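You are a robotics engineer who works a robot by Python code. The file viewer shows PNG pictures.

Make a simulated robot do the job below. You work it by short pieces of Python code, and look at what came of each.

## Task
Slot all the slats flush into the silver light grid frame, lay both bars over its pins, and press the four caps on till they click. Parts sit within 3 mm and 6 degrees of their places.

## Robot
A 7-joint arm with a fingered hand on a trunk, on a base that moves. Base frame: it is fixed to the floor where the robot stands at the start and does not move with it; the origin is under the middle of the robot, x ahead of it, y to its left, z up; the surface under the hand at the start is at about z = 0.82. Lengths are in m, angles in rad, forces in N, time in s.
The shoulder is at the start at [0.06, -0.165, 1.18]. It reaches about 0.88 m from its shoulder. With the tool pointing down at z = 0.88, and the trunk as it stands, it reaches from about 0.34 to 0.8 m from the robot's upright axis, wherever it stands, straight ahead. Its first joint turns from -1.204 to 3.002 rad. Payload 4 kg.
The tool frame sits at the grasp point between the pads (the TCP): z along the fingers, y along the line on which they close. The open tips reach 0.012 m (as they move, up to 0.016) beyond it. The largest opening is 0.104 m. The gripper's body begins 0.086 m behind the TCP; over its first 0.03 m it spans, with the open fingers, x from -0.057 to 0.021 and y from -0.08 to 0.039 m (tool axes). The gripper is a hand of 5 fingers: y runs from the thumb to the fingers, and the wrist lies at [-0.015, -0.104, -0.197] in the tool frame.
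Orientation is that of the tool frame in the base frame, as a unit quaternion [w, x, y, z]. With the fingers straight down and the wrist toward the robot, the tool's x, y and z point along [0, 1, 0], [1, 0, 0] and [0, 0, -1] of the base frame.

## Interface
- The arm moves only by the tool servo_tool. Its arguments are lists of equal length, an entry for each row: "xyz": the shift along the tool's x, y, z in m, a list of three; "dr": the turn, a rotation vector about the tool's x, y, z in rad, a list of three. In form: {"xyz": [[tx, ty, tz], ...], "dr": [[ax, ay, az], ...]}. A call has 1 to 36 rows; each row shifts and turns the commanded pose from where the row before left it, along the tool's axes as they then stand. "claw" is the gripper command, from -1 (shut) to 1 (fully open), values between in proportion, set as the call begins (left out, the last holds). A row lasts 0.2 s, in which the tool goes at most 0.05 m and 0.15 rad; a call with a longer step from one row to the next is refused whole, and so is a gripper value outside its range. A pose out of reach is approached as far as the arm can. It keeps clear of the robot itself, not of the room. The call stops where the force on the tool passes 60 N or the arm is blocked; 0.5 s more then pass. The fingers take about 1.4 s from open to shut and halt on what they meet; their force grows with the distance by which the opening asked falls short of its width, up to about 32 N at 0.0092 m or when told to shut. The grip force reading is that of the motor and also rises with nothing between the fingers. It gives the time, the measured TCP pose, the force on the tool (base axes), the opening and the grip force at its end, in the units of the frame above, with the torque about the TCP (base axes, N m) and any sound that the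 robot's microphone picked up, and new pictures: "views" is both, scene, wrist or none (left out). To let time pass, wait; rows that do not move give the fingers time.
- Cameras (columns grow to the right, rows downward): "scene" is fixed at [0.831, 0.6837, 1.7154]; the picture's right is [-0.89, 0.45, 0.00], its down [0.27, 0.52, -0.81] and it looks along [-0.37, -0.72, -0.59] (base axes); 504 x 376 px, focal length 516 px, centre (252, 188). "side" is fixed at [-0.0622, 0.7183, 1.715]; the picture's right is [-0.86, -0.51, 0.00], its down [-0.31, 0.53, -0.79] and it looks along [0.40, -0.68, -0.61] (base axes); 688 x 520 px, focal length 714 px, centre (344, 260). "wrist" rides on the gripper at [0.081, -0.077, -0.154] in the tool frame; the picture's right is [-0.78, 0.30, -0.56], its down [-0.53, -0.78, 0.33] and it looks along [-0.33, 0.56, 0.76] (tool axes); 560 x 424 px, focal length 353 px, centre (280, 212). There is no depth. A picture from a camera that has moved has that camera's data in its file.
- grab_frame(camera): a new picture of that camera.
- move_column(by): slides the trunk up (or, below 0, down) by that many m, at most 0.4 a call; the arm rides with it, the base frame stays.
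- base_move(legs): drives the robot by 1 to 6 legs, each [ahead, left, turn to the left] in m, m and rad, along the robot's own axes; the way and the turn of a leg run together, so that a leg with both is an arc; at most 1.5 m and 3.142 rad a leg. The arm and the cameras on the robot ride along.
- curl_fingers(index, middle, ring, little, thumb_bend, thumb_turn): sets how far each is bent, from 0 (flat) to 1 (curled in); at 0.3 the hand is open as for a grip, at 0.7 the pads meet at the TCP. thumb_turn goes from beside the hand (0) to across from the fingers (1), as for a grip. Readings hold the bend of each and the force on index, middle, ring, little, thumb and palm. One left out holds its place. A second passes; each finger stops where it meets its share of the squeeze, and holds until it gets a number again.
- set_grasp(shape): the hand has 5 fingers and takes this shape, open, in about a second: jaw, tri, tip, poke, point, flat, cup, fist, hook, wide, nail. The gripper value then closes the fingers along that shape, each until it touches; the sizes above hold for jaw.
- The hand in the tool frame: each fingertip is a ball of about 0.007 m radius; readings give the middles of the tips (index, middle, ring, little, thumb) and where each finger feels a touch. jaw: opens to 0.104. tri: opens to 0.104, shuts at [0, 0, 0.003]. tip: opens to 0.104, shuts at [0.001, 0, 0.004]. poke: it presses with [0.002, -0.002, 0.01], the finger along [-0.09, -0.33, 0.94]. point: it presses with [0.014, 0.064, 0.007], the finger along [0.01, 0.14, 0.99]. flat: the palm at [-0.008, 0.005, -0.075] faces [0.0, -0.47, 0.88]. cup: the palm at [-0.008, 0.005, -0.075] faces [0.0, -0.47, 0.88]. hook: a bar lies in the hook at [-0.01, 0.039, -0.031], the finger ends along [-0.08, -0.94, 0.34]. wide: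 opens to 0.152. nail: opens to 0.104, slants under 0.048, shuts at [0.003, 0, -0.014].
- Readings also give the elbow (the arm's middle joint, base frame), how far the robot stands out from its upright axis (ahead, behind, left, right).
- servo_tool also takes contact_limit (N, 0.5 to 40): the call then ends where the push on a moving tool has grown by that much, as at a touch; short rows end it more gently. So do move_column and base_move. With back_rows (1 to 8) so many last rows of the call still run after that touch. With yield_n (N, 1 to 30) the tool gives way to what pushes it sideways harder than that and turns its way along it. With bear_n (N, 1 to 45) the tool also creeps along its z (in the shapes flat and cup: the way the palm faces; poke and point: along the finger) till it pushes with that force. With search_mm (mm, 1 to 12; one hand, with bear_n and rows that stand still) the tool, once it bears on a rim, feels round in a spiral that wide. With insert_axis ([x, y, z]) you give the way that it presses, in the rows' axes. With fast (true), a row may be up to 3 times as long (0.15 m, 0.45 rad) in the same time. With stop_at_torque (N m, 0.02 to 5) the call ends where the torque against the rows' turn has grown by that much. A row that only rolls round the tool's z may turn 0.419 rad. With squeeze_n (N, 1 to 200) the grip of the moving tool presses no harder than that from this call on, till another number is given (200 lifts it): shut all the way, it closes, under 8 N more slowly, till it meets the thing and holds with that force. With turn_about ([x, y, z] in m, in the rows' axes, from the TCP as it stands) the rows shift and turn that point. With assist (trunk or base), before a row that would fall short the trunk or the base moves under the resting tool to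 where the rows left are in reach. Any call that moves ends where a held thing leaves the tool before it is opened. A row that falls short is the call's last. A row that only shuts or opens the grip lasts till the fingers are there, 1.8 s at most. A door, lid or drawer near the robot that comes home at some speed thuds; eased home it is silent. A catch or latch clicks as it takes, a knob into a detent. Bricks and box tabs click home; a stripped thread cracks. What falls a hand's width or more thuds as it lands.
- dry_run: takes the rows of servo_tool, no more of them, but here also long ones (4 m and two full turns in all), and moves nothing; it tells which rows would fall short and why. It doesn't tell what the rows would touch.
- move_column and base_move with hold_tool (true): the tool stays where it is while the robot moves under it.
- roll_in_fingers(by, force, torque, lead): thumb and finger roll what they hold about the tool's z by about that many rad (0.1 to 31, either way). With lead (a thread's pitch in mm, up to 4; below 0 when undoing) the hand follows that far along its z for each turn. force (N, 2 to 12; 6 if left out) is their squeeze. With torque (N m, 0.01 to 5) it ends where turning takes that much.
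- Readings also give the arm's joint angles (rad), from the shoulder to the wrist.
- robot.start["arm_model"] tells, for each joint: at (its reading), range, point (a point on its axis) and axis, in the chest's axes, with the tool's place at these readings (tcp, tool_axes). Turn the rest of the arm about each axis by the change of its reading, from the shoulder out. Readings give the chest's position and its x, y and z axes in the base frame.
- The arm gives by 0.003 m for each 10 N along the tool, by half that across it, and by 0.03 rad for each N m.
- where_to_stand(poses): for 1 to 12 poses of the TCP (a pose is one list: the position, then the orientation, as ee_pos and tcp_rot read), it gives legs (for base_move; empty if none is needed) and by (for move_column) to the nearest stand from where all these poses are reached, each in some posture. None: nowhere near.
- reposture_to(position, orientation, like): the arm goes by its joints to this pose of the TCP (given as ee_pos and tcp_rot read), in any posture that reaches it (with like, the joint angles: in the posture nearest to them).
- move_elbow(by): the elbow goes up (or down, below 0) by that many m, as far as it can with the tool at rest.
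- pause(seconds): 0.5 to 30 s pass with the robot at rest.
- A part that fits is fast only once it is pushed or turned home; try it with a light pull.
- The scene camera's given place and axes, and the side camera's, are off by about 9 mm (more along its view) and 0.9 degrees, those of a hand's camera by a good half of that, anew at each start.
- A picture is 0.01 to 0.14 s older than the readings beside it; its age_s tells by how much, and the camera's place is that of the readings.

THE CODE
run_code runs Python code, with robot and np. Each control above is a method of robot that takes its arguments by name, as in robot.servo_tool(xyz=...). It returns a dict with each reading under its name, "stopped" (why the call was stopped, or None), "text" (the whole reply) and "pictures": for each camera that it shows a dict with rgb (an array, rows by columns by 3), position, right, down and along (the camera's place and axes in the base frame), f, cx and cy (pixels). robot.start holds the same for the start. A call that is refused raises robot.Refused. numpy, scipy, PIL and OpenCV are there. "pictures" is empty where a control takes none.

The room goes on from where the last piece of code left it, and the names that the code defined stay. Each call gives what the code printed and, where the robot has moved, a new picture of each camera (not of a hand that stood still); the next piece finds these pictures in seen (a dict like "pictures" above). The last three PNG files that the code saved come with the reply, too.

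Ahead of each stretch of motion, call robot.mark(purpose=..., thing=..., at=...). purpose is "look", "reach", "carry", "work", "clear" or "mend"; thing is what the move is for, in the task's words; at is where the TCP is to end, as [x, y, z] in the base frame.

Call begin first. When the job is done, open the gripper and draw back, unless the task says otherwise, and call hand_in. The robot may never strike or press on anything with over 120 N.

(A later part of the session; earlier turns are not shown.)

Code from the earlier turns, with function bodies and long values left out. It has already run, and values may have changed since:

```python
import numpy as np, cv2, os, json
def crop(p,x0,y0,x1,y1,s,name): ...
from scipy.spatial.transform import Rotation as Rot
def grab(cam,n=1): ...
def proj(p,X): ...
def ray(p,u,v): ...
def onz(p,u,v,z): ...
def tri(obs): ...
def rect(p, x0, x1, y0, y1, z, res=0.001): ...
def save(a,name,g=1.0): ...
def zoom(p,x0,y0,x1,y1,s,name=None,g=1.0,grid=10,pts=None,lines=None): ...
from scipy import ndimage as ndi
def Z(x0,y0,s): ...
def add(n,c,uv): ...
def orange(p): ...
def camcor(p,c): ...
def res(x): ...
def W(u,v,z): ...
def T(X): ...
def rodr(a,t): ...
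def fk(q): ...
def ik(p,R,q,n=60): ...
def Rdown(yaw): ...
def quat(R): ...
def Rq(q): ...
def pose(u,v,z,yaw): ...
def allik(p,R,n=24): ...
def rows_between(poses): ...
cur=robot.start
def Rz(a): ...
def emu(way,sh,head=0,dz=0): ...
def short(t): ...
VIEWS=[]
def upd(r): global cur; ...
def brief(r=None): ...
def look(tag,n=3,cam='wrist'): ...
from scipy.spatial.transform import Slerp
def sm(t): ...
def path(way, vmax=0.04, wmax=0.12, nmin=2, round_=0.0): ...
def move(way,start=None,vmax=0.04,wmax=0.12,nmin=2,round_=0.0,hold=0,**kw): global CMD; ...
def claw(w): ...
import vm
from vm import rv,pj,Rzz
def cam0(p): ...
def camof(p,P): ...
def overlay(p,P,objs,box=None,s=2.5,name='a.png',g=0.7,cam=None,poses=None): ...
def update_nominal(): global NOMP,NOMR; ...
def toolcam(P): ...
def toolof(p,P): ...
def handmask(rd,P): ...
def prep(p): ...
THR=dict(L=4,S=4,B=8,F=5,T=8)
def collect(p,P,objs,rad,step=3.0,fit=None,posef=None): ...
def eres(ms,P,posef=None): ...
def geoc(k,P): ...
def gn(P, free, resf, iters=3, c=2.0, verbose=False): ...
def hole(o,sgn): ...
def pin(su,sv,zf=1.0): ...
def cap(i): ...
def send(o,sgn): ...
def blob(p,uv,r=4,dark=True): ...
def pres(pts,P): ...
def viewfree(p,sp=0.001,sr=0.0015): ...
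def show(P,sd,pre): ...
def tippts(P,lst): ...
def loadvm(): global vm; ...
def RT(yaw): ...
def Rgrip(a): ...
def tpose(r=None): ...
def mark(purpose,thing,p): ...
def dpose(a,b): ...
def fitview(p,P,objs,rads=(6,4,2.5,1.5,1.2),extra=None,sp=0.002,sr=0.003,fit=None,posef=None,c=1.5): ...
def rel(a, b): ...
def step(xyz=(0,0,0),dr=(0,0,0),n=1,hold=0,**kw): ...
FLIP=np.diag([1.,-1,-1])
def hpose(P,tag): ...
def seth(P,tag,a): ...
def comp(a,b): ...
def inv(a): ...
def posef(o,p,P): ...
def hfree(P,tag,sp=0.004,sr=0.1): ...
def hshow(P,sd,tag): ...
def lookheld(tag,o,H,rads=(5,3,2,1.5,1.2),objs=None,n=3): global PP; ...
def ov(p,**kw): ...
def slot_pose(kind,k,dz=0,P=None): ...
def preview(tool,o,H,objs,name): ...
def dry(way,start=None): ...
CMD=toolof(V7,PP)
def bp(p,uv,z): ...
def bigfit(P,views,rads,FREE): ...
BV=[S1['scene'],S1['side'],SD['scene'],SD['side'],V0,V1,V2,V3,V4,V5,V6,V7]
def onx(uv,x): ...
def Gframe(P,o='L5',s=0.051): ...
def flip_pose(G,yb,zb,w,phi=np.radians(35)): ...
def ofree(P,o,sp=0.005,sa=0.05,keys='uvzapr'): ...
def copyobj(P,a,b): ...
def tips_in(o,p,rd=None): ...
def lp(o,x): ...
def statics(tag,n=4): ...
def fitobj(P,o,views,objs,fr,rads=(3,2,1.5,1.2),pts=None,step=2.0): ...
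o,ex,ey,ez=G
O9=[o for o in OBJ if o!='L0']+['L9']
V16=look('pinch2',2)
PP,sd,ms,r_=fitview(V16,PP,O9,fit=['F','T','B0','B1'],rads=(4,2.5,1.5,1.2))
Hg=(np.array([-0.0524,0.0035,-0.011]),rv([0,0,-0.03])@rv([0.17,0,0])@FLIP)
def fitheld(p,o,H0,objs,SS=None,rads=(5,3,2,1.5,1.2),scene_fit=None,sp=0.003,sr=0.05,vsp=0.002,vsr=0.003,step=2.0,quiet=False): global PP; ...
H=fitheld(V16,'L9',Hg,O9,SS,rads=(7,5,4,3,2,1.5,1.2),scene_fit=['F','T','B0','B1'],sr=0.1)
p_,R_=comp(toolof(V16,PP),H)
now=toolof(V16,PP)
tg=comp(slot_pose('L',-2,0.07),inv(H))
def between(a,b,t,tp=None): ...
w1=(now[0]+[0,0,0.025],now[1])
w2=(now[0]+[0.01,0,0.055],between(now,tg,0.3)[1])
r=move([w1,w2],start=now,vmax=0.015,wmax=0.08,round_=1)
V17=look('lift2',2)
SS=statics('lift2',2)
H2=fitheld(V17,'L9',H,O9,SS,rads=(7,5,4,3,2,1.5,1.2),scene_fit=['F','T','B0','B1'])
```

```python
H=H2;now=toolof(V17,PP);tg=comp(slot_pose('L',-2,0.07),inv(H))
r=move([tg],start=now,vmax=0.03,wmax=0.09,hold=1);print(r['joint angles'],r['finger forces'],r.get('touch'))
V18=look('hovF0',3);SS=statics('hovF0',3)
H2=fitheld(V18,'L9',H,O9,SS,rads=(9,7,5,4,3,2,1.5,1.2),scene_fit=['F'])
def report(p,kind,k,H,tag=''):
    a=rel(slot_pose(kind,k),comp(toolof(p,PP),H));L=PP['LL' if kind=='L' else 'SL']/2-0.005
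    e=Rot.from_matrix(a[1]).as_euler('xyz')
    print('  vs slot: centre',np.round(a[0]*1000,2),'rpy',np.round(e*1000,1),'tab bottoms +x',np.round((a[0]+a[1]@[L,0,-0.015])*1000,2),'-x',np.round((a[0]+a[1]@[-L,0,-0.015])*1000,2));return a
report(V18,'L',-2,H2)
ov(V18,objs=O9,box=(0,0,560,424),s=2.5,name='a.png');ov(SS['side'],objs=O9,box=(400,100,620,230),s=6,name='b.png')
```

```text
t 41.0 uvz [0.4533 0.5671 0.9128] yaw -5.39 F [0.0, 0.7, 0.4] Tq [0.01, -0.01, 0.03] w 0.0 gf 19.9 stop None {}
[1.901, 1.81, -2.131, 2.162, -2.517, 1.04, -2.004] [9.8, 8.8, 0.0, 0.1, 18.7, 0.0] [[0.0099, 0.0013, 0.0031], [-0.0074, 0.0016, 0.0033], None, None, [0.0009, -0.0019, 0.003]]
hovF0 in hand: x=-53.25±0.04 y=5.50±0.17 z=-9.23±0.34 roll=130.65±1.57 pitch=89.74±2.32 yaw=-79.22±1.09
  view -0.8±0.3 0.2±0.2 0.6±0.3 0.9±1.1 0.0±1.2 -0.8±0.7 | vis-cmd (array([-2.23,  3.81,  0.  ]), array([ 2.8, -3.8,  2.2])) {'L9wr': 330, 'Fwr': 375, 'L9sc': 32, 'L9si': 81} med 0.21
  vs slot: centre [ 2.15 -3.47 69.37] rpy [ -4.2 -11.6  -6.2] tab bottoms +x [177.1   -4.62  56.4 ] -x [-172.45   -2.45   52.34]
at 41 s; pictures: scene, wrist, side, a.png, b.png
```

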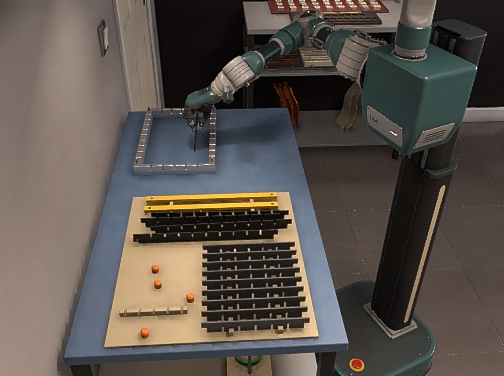

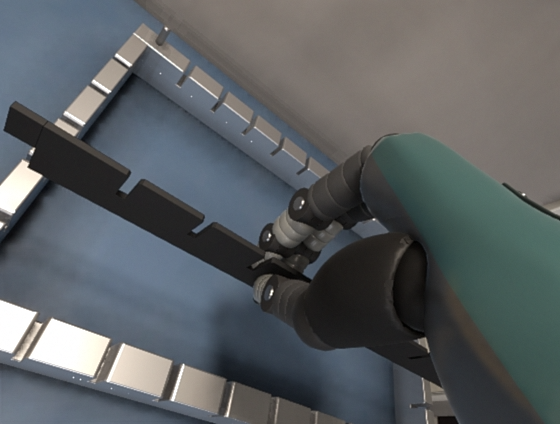

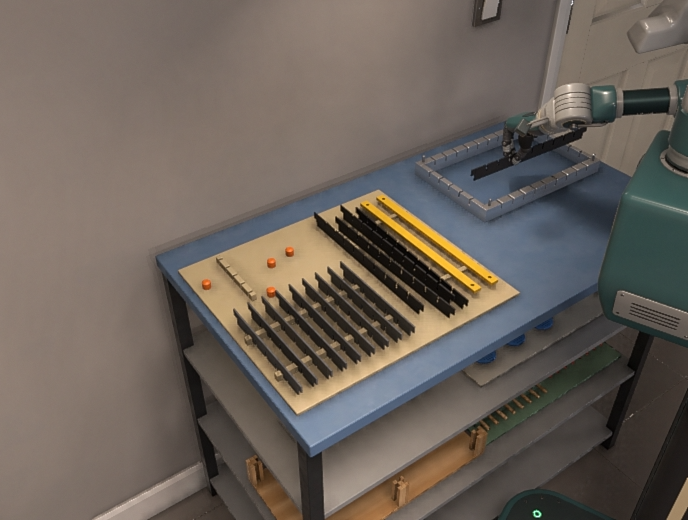

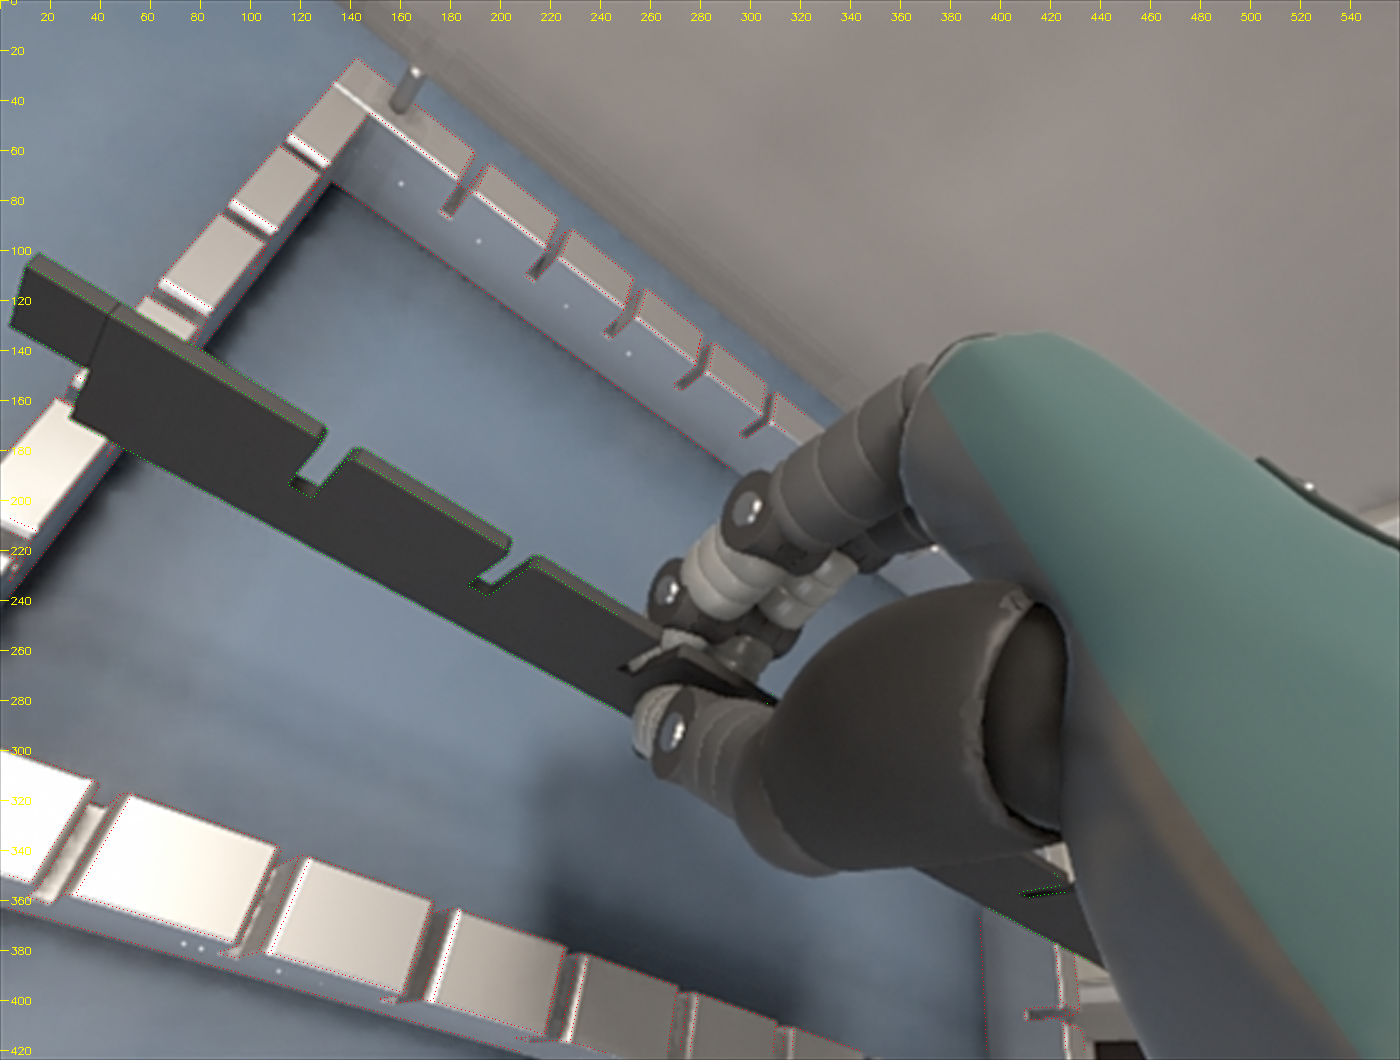

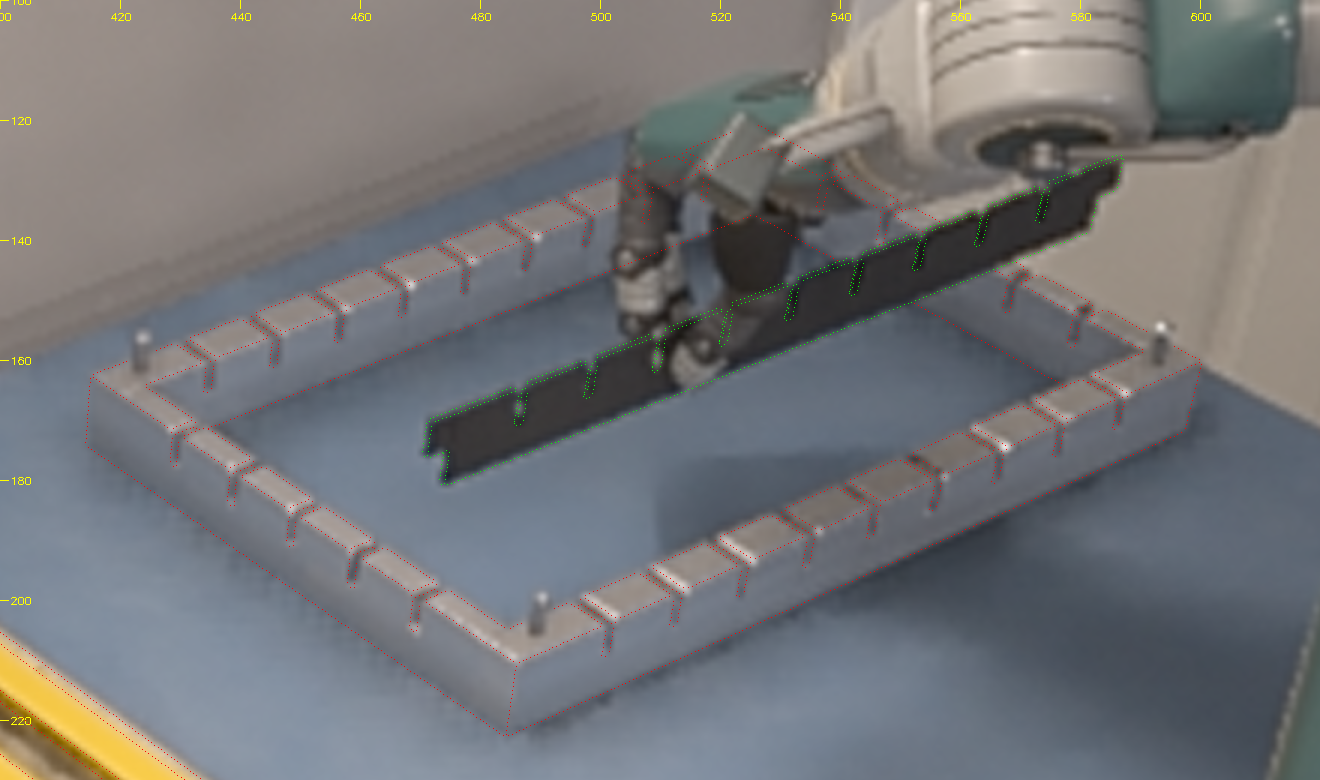

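```python
ov(V18,objs=O9,box=(0,280,250,424),s=5.7,name='a.png',g=1.0)
ov(V18,objs=O9,box=(0,10,260,250),s=5.3,name='b.png',g=1.0)
ov(V18,objs=O9,box=(250,330,470,424),s=6,name='c.png',g=0.7)
```

```text
at 41 s; pictures: a.png, b.png, c.png
```

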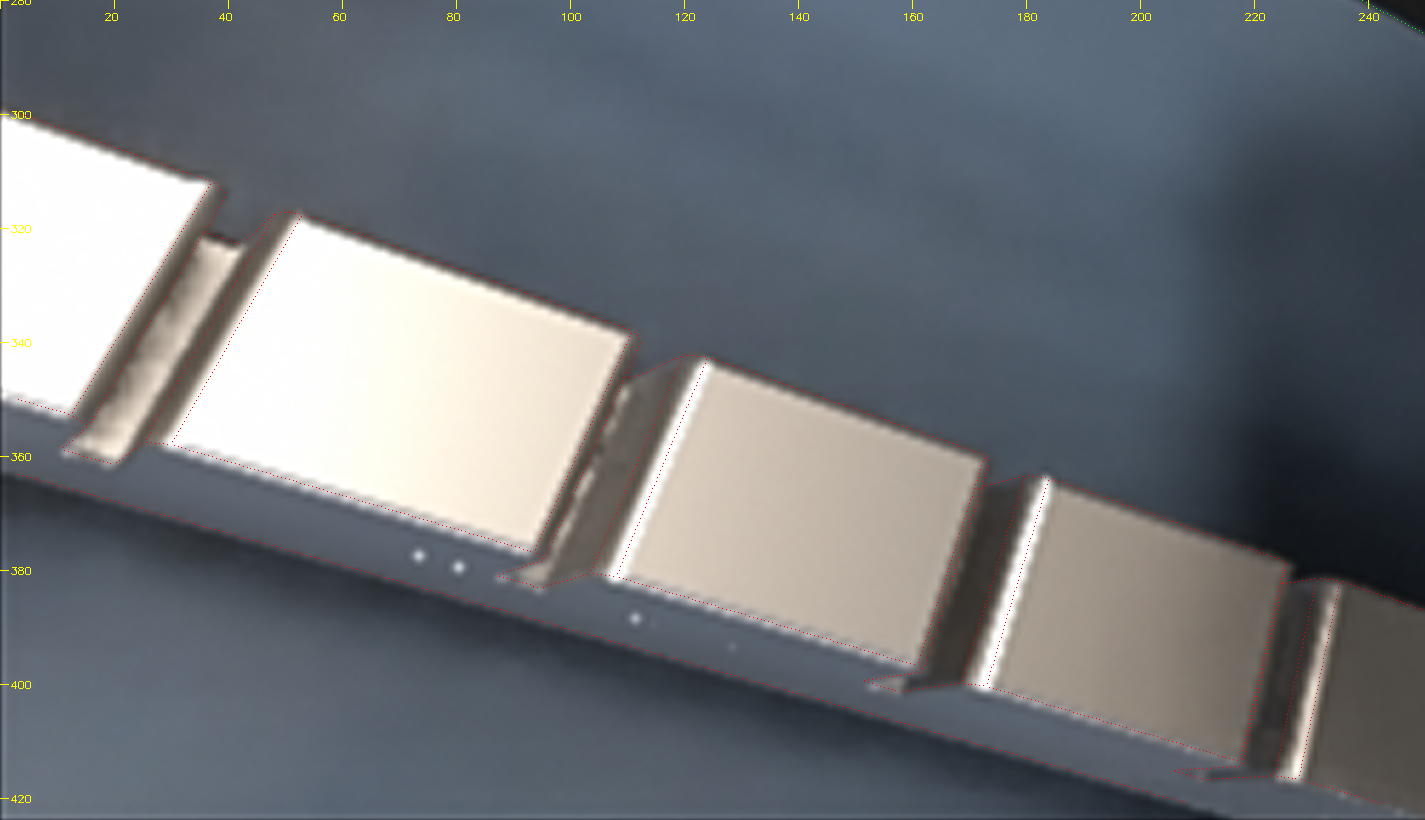

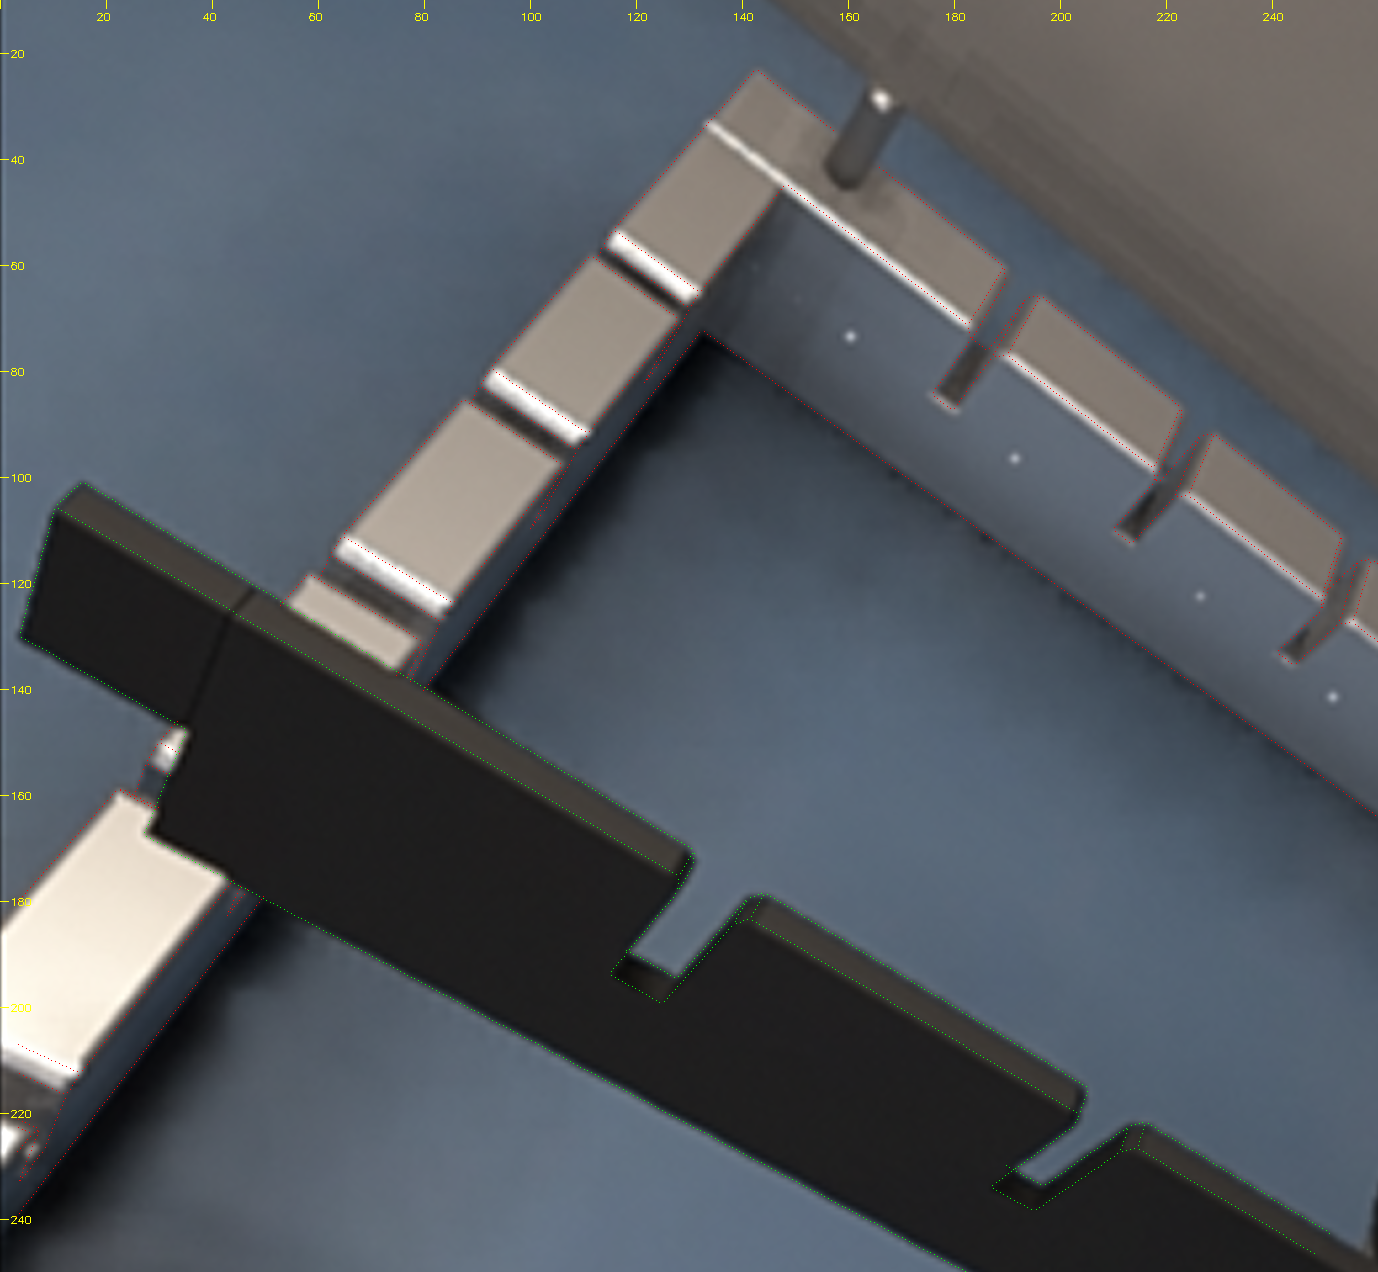

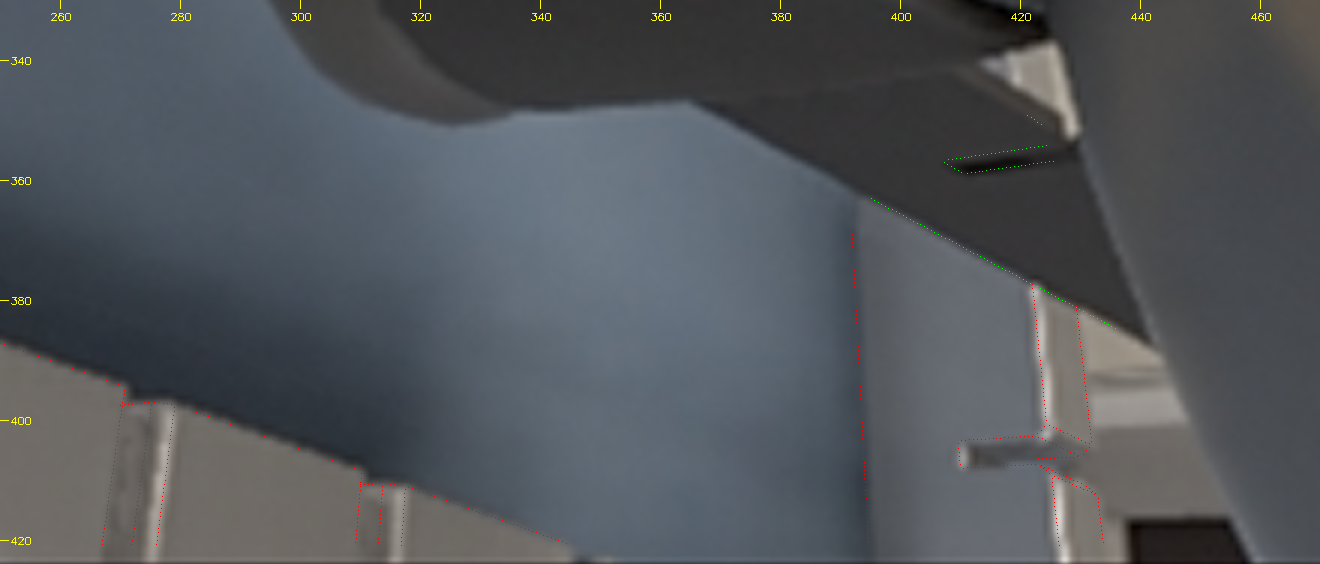

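```python
s_=open('vm.py').read()
s_=s_.replace("    return -(r-b)*2\n","    if kind=='F': return -((r+g+b)/3*0.7+(r-b)*1.3)\n    return -(r-b)*2\n")
s_=s_.replace("elif kind=='F': use=g['ok']&(top1|top2)&vis","elif kind=='F': use=g['ok']&(((top1|top2)&vis)|((g['n1'][:,2]<-0.99)&sil))")
s_=s_.replace("ek=g['kind'][E])","ek=g['kind'][E],bot=g['n1'][E,2]<-0.99,la=g['a'][E],lb=g['b'][E])")
open('vm.py','w').write(s_);loadvm()
def prep(p):
    if 'ch' not in p:
        p['ch']={k:ndi.spline_filter(vm.chan(p['rgb'],k).astype(np.float64),3) for k in 'LBFT'};p['ch']['S']=p['ch']['L']
    if 'mask' not in p: p['mask']=handmask(p['reading'],PP) if p['cam']=='wrist' else np.zeros(p['rgb'].shape[:2],bool)
def collect(p,P,objs,rad,step=3.0,fit=None,posef=None):
    prep(p);c=camof(p,P);G={k:geoc(k,P) for k in set(o[0] for o in objs)}
    pf=posef or (lambda o,p,P:vm.opose(o,P))
    ps={o:pf(o,p,P) for o in objs};occ=[(ps[o],G[o[0]]['box']) for o in objs];out=[]
    for o in (fit or objs):
        s=vm.samples(o[0],G[o[0]],ps[o],c,occ,p['mask'],step=step)
        if s is None: continue
        d,ok,st=vm.measure(p['ch'][o[0]],s,rad,THR[o[0]])
        if o[0] in 'LS' and ok.any(): ok&=st>0.3*np.percentile(st[ok],60)
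        if o[0]=='F':
            d2,ok2,st2=vm.measure(-p['ch']['L'],s,rad,4);b=s['bot']
            d[b],ok[b],st[b]=d2[b],ok2[b]&(p['cam']=='wrist'),st2[b]
            ok&=((s['ek']!=2)|p.get('useslots',False))&((s['la'][:,2]>-0.001)|b)
        if ok.sum()<2: continue
        q={k:v[ok] for k,v in s.items()};q['m']=q['uv']+q['n']*d[ok,None];q['o']=o;q['p']=p;q['st']=st[ok];out.append(q)
    return out
for p in BV+VIEWS: p.pop('ch',None)
def handmask(rd,P):
    m=np.zeros((424,560),np.uint8);tc=toolcam(P);ft=pj(tc,np.array(rd['fingertips']))
    cv2.fillPoly(m,[np.array([(356,175),(362,148),(378,132),(400,128),(425,129),(452,141),(502,175),(560,208),(560,424),(454,424),(425,345),(398,250),(352,215)])],1)
    k=float(np.clip((-rd['fingertips'][4][1]-0.005)/0.018,0,1.3));dy=32*k
    cv2.fillPoly(m,[np.array([(290,320),(300,287),(318,260),(352,236),(352,225),(400,225),(432,340),(385,349+dy*.45),(335,354+dy),(305,349+dy),(287,330+dy)]).astype(np.int32)],1)
    def ln(a,b,r): cv2.line(m,tuple(int(x) for x in a),tuple(int(x) for x in b),1,2*r)
    th=ft[4];kk=(th[0]+1,th[1]+6+16*min(k,1));ln(th,th,20);ln(th,kk,17);ln(kk,(315,322+dy*.7),25)
    for i in range(4):
        if rd['bend'][i]>0.85: continue
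        f=ft[i];base=np.array([365,168.])+i*np.array([6,14.]);mid=0.55*f+0.45*base+[-5,-9]
        ln(f,f,17);ln(f,mid,19);ln(mid,base,25)
    return m>0
V18.pop('mask')
H2=fitheld(V18,'L9',H2,O9,SS,rads=(2,1.5,1.2),scene_fit=['F']);report(V18,'L',-2,H2)
H=H2;now=toolof(V18,PP);tg=comp(slot_pose('L',-2,0.034),inv(H))
r=move([tg],start=now,vmax=0.015,hold=1)
V19=look('lowF0',3);SS=statics('lowF0',3)
H2=fitheld(V19,'L9',H,O9,SS,rads=(4,3,2,1.5,1.2),scene_fit=['F']);report(V19,'L',-2,H2)
ov(V19,objs=O9,box=(0,0,480,424),s=3,name='a.png')
```

```text
hovF0 in hand: x=-53.25±0.04 y=5.44±0.16 z=-9.34±0.32 roll=130.63±1.55 pitch=88.88±2.19 yaw=-78.73±1.03
  view 0.3±0.3 0.8±0.2 1.1±0.3 -1.4±0.9 4.1±1.0 0.0±0.7 | vis-cmd (array([-1.77,  4.21, -0.02]), array([0.5, 0.2, 3. ])) {'L9wr': 346, 'Fwr': 555, 'L9sc': 32, 'L9si': 81} med 0.23
  vs slot: centre [ 1.66 -3.88 69.23] rpy [ -1.9 -14.8  -6. ] tab bottoms +x [176.65  -4.97  56.83] -x [-172.88   -2.86   51.64]
t 42.2 uvz [0.4569 0.5606 0.8756] yaw -5.33 F [0.4, -0.3, -1.0] Tq [-0.03, -0.02, 0.01] w 0.0 gf 19.7 stop None {}
lowF0 in hand: x=-53.12±0.04 y=4.97±0.12 z=-8.99±0.24 roll=128.71±1.55 pitch=92.62±1.73 yaw=-70.21±0.84
  view 0.5±0.3 2.7±0.1 3.0±0.3 -3.7±0.8 4.9±1.0 -1.1±0.6 | vis-cmd (array([ 1.66, -2.1 ,  1.49]), array([-2.3,  1.1, -5.6])) {'L9wr': 344, 'Fwr': 627, 'L9sc': 25, 'L9si': 76} med 0.22
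  vs slot: centre [-1.55  2.75 35.01] rpy [ -0.4  -5.9 -13.5] tab bottoms +x [173.31   0.38  21.03] -x [-176.23    5.11   18.98]
at 42 s; pictures: scene, wrist, side, a.png
```

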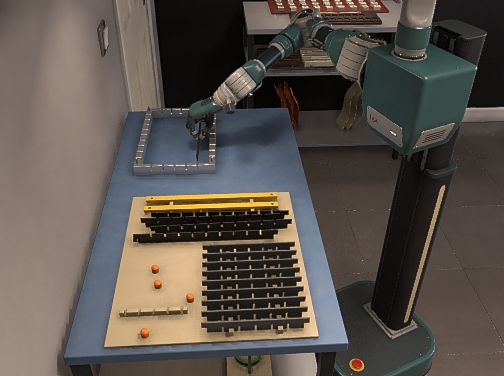

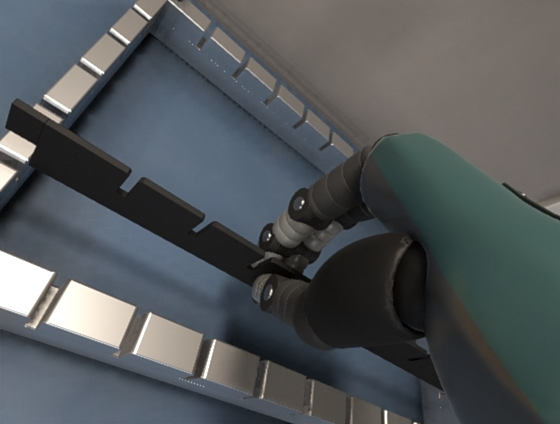

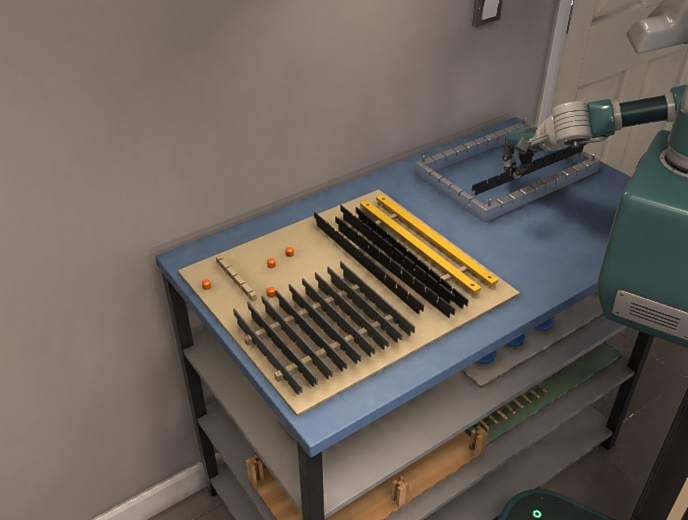

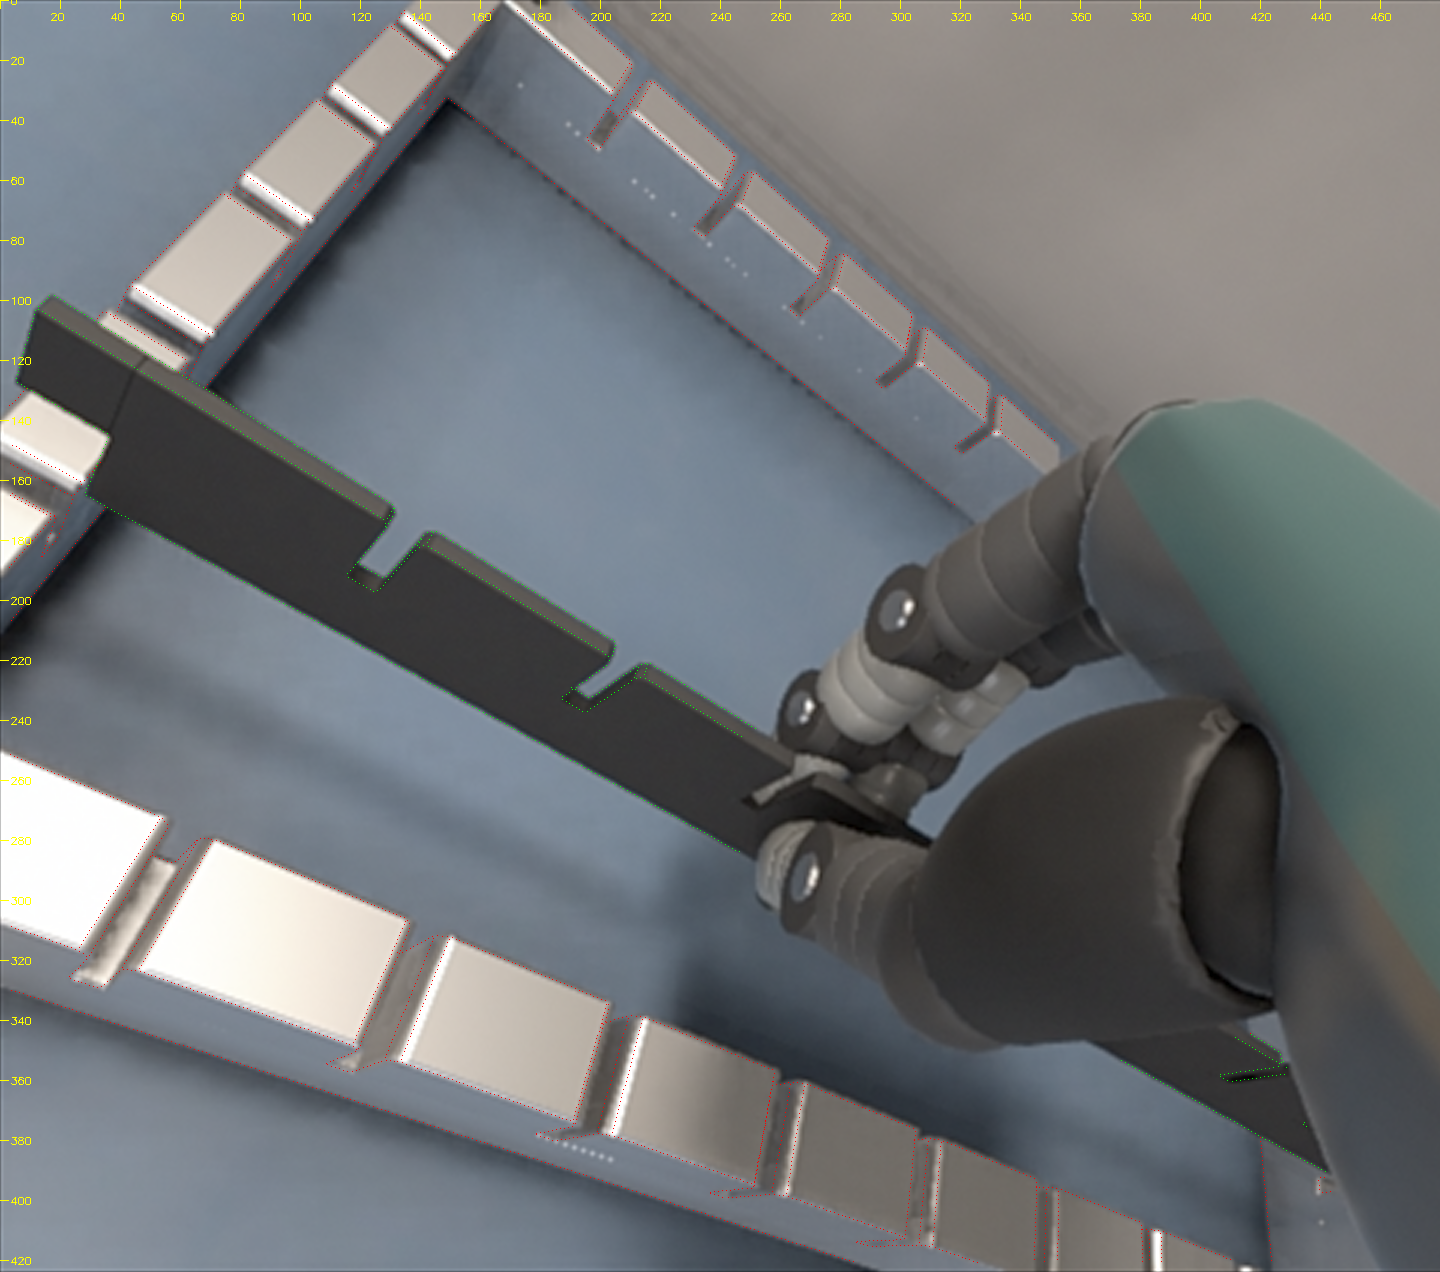

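```python
HIST=[]
def trim(p,o,H,kind,k,dz,tag,objs,gain=1.0,scene_fit=['F'],extra=None,pitch=0,show_=True,**kw):
    now=toolof(p,PP);sp=slot_pose(kind,k,dz)
    if pitch: sp=comp(sp,(np.zeros(3),rv([0,pitch,0])))
    if extra is not None: sp=comp(sp,extra)
    tg=comp(sp,inv(H));kw.setdefault('vmax',0.008);kw.setdefault('hold',1)
    r=move([tg],start=now,**kw)
    q=look(tag,3);SS=statics(tag,2)
    H2=fitheld(q,o,H,objs,SS,rads=(4,3,2,1.5,1.2),scene_fit=scene_fit);a=report(q,kind,k,H2)
    print('  asked',dpose(tg,now),'got',dpose(toolof(q,PP),now))
    if show_: ov(q,objs=objs,box=(0,0,480,424),s=2.5,name='a.png')
    return q,H2,a
V20,H,a=trim(V19,'L9',H2,'L',-2,0.0315,'lowF0b',O9)
```

```text
t 43.0 uvz [0.454  0.5624 0.8731] yaw -4.47 F [-0.5, 1.1, -0.1] Tq [-0.01, -0.03, 0.0] w 0.0 gf 19.8 stop None {}
lowF0b in hand: x=-53.13±0.04 y=4.93±0.13 z=-9.07±0.25 roll=128.83±1.56 pitch=92.00±1.73 yaw=-69.57±0.84
  view 0.3±0.3 0.9±0.1 3.0±0.3 -4.5±0.8 4.0±1.0 -0.5±0.6 | vis-cmd (array([-0.41, -0.49, -0.23]), array([-1.3, -0.7,  1.2])) {'L9wr': 345, 'Fwr': 608, 'L9sc': 24, 'L9si': 74} med 0.22
  vs slot: centre [ 0.41  0.47 31.38] rpy [1.4 1.2 0.5] tab bottoms +x [175.18   0.57  16.17] -x [-174.39    0.4    16.6 ]
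  asked (array([-1.46,  2.06, -3.82]), array([-0.5, -5.9, 13.5])) got (array([-1.87,  1.57, -4.05]), array([-1.8, -6.5, 14.7]))
at 43 s; pictures: scene, wrist, side, a.png
```

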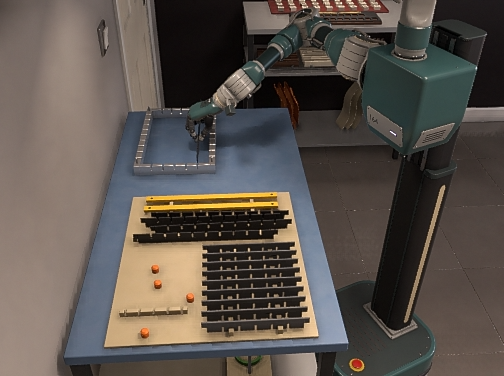

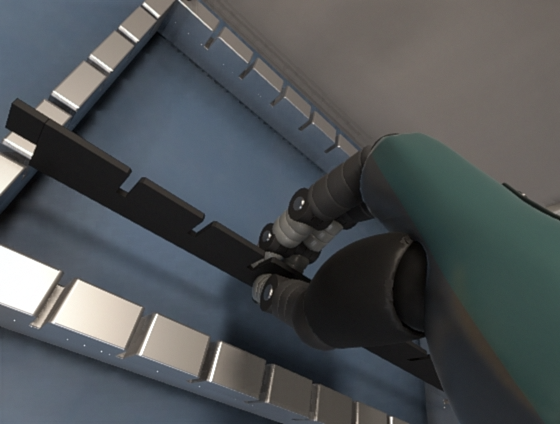

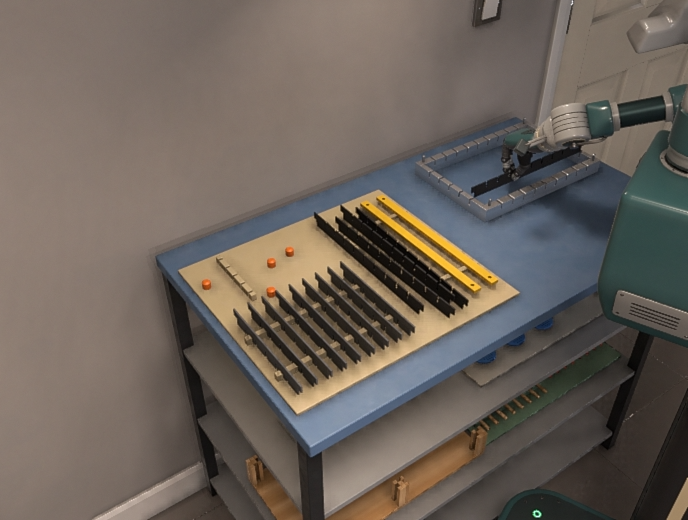

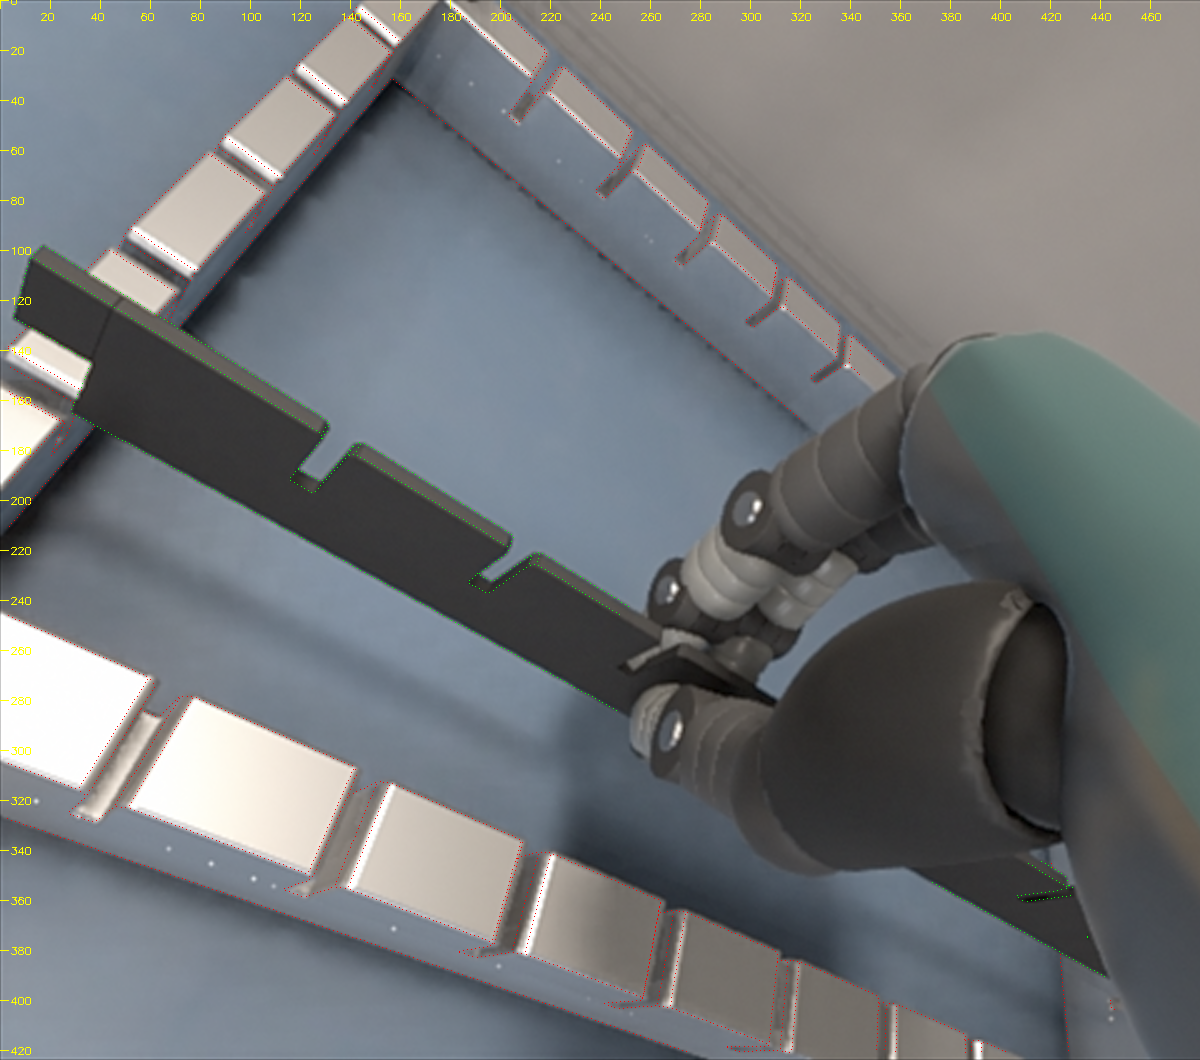

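```python
V21,H,a=trim(V20,'L9',H,'L',-2,0.017,'lowF0c',O9,vmax=0.005,contact_limit=3)
```

```text
t 44.4 uvz [0.4563 0.5623 0.8583] yaw -4.47 F [-0.2, -0.3, -0.4] Tq [0.03, -0.03, 0.01] w 0.0 gf 20.5 stop None {}
lowF0c in hand: x=-53.07±0.04 y=4.90±0.12 z=-9.03±0.24 roll=126.86±1.55 pitch=91.01±1.68 yaw=-68.58±0.82
  view 0.4±0.2 1.9±0.1 2.2±0.3 -4.0±0.8 3.6±1.0 0.9±0.6 | vis-cmd (array([0.6 , 0.48, 0.13]), array([-1.8, -1.5, -0.8])) {'L9wr': 346, 'Fwr': 605, 'L9sc': 25, 'L9si': 71} med 0.21
  vs slot: centre [-0.52 -0.46 17.16] rpy [-0.3  2.4 -1.9] tab bottoms +x [174.23  -0.8    1.74] -x [-1.7534e+02 -1.3000e-01  2.5800e+00]
  asked (array([  0.43,   0.52, -14.32]), array([ 1.4,  1.2, -0.5])) got (array([  1.03,   1.  , -14.19]), array([-0.4, -0.3, -1.3]))
at 44 s; pictures: scene, wrist, side, a.png
```

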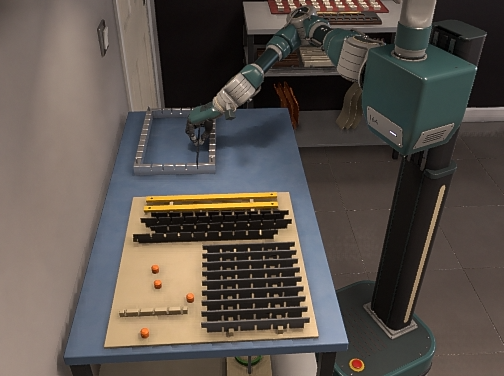

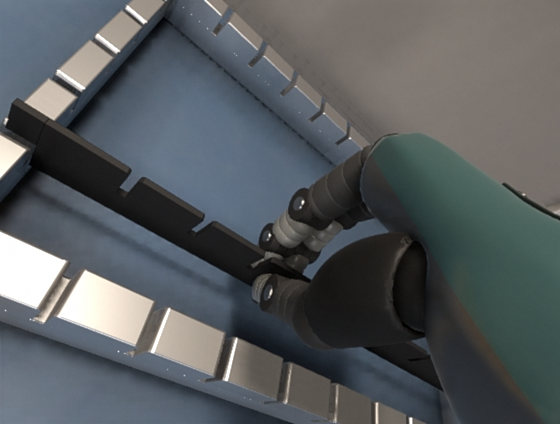

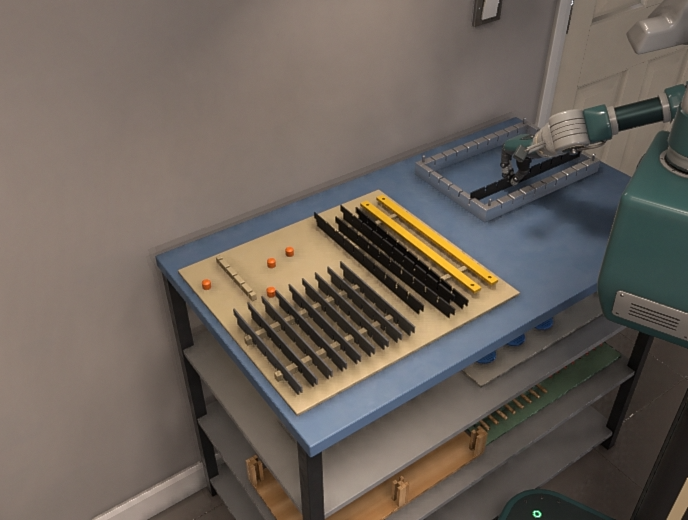

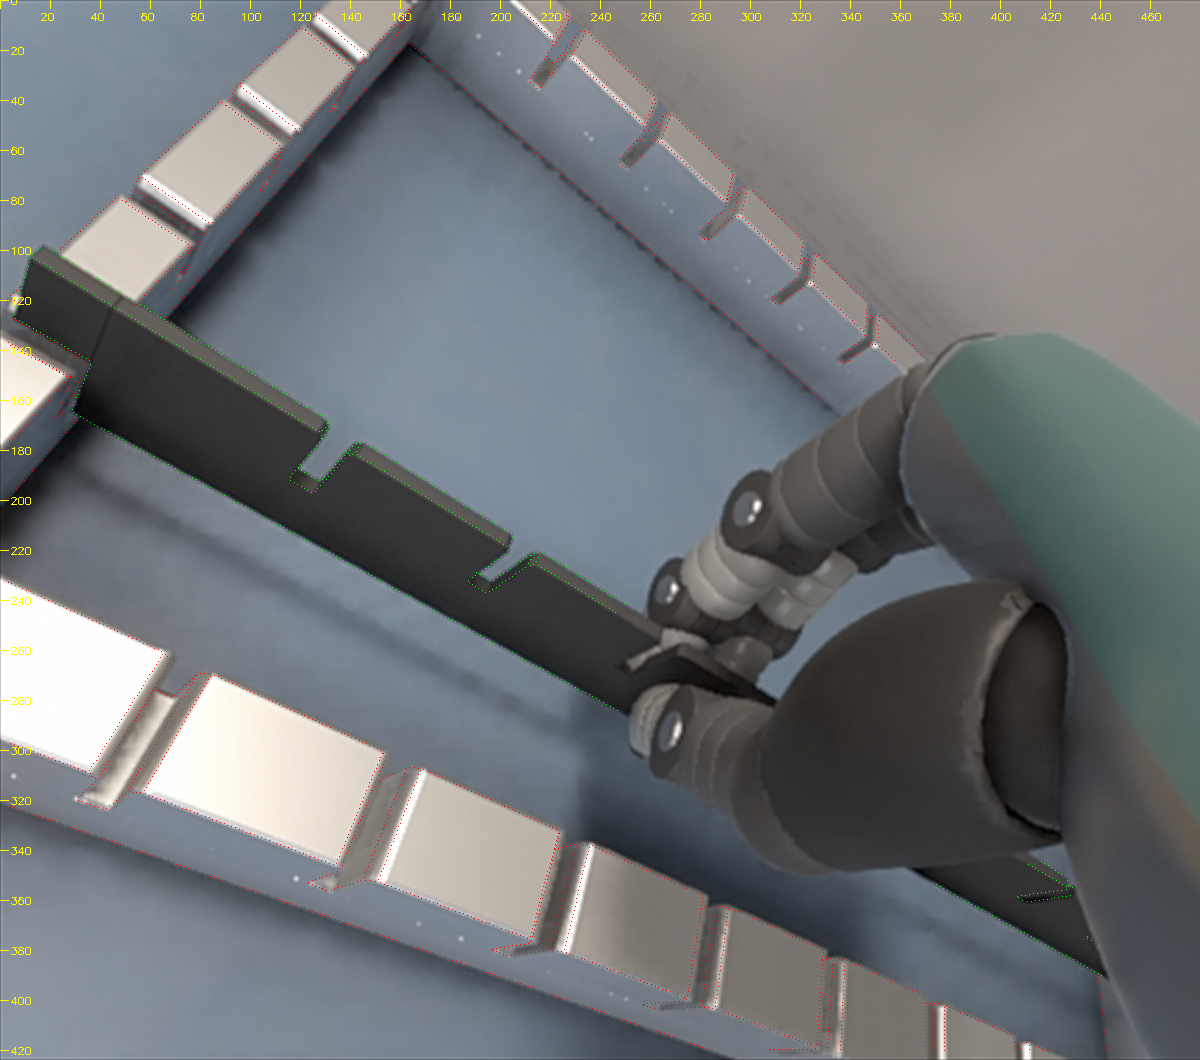

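```python
mark('work','first long slat',comp(slot_pose('L',-2,0.0),inv(H))[0])
V22,H,a=trim(V21,'L9',H,'L',-2,-0.001,'homeF0',O9,vmax=0.004,contact_limit=4)
print(cur['text'])
```

```text
t 46.6 uvz [0.4543 0.5617 0.8421] yaw -4.47 F [0.6, -0.7, 0.8] Tq [-0.02, -0.03, -0.01] w 0.0 gf 20.0 stop stopped in row 8: the force on the tool changed by as much as was asked; the commanded pose now lies on the row's line, as far along as the tool got {}
homeF0 in hand: x=-53.28±0.04 y=5.21±0.13 z=-8.42±0.26 roll=132.53±1.71 pitch=102.78±1.94 yaw=-72.77±0.94
  view -0.2±0.2 1.9±0.1 3.3±0.2 -4.4±0.7 4.6±1.1 2.8±0.5 | vis-cmd (array([-0.49,  0.05,  1.4 ]), array([ 0.4, -3. , -2.5])) {'L9wr': 308, 'Fwr': 638, 'L9sc': 25, 'L9si': 67} med 0.19
  vs slot: centre [ 0.25 -0.27  0.01] rpy [ 5.7 -8.1  3.1] tab bottoms +x [175.15   0.36 -13.57] -x [-174.41   -0.73  -16.42]
  asked (array([ -0.53,  -0.54, -18.04]), array([-0.3,  2.4,  1.9])) got (array([ -1.02,  -0.49, -16.64]), array([ 0.1, -0.6, -0.6]))
time: 46.6
ee_pos: [0.3328, -0.6412, 0.8421]
tcp_rot: [0.082, 0.856, 0.51, -0.003]
force: [0.6, -0.7, 0.8]
wrist_torque: [-0.02, -0.03, -0.01]
grip_width: 0.0
grip_force: 20.0
shape: tri
bend: [0.7, 0.7, 1.0, 1.0, 0.71, 1.0]
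finger forces: [10.4, 9.0, 0.0, 0.1, 19.2, 0.0]
fingertips: [[0.0093, 0.0043, 0.0043], [-0.0087, 0.0077, 0.0044], [-0.0252, -0.0042, -0.0665], [-0.0366, -0.0054, -0.0707], [0.001, -0.0063, 0.0027]]
touch: [[0.009, 0.0014, 0.0022], [-0.0083, 0.0018, 0.003], -, -, [0.0009, -0.0022, 0.003]]
joint angles: [1.747, 1.712, -2.258, 2.086, -2.759, 0.901, -1.74]
elbow: [-0.0499, -0.6772, 1.163]
joints allow a turn about the tool's z of: [5.236, -0.524]
trunk travel left (down, up): [-0.676, 0.234]
robot x, y, heading: [-0.0795, -0.1756, -0.004]
stands out: [0.454, 0.24, 0.24, 0.576]
chest position: [-0.0777, -0.1811, 1.181]
chest axes: [[1.0, -0.0041, -0.0007], [0.0041, 1.0, 0.0042], [0.0007, -0.0042, 1.0]]
stopped in row 8: the force on the tool changed by as much as was asked; the commanded pose now lies on the row's line, as far along as the tool got
at 47 s; pictures: scene, wrist, side, a.png
```

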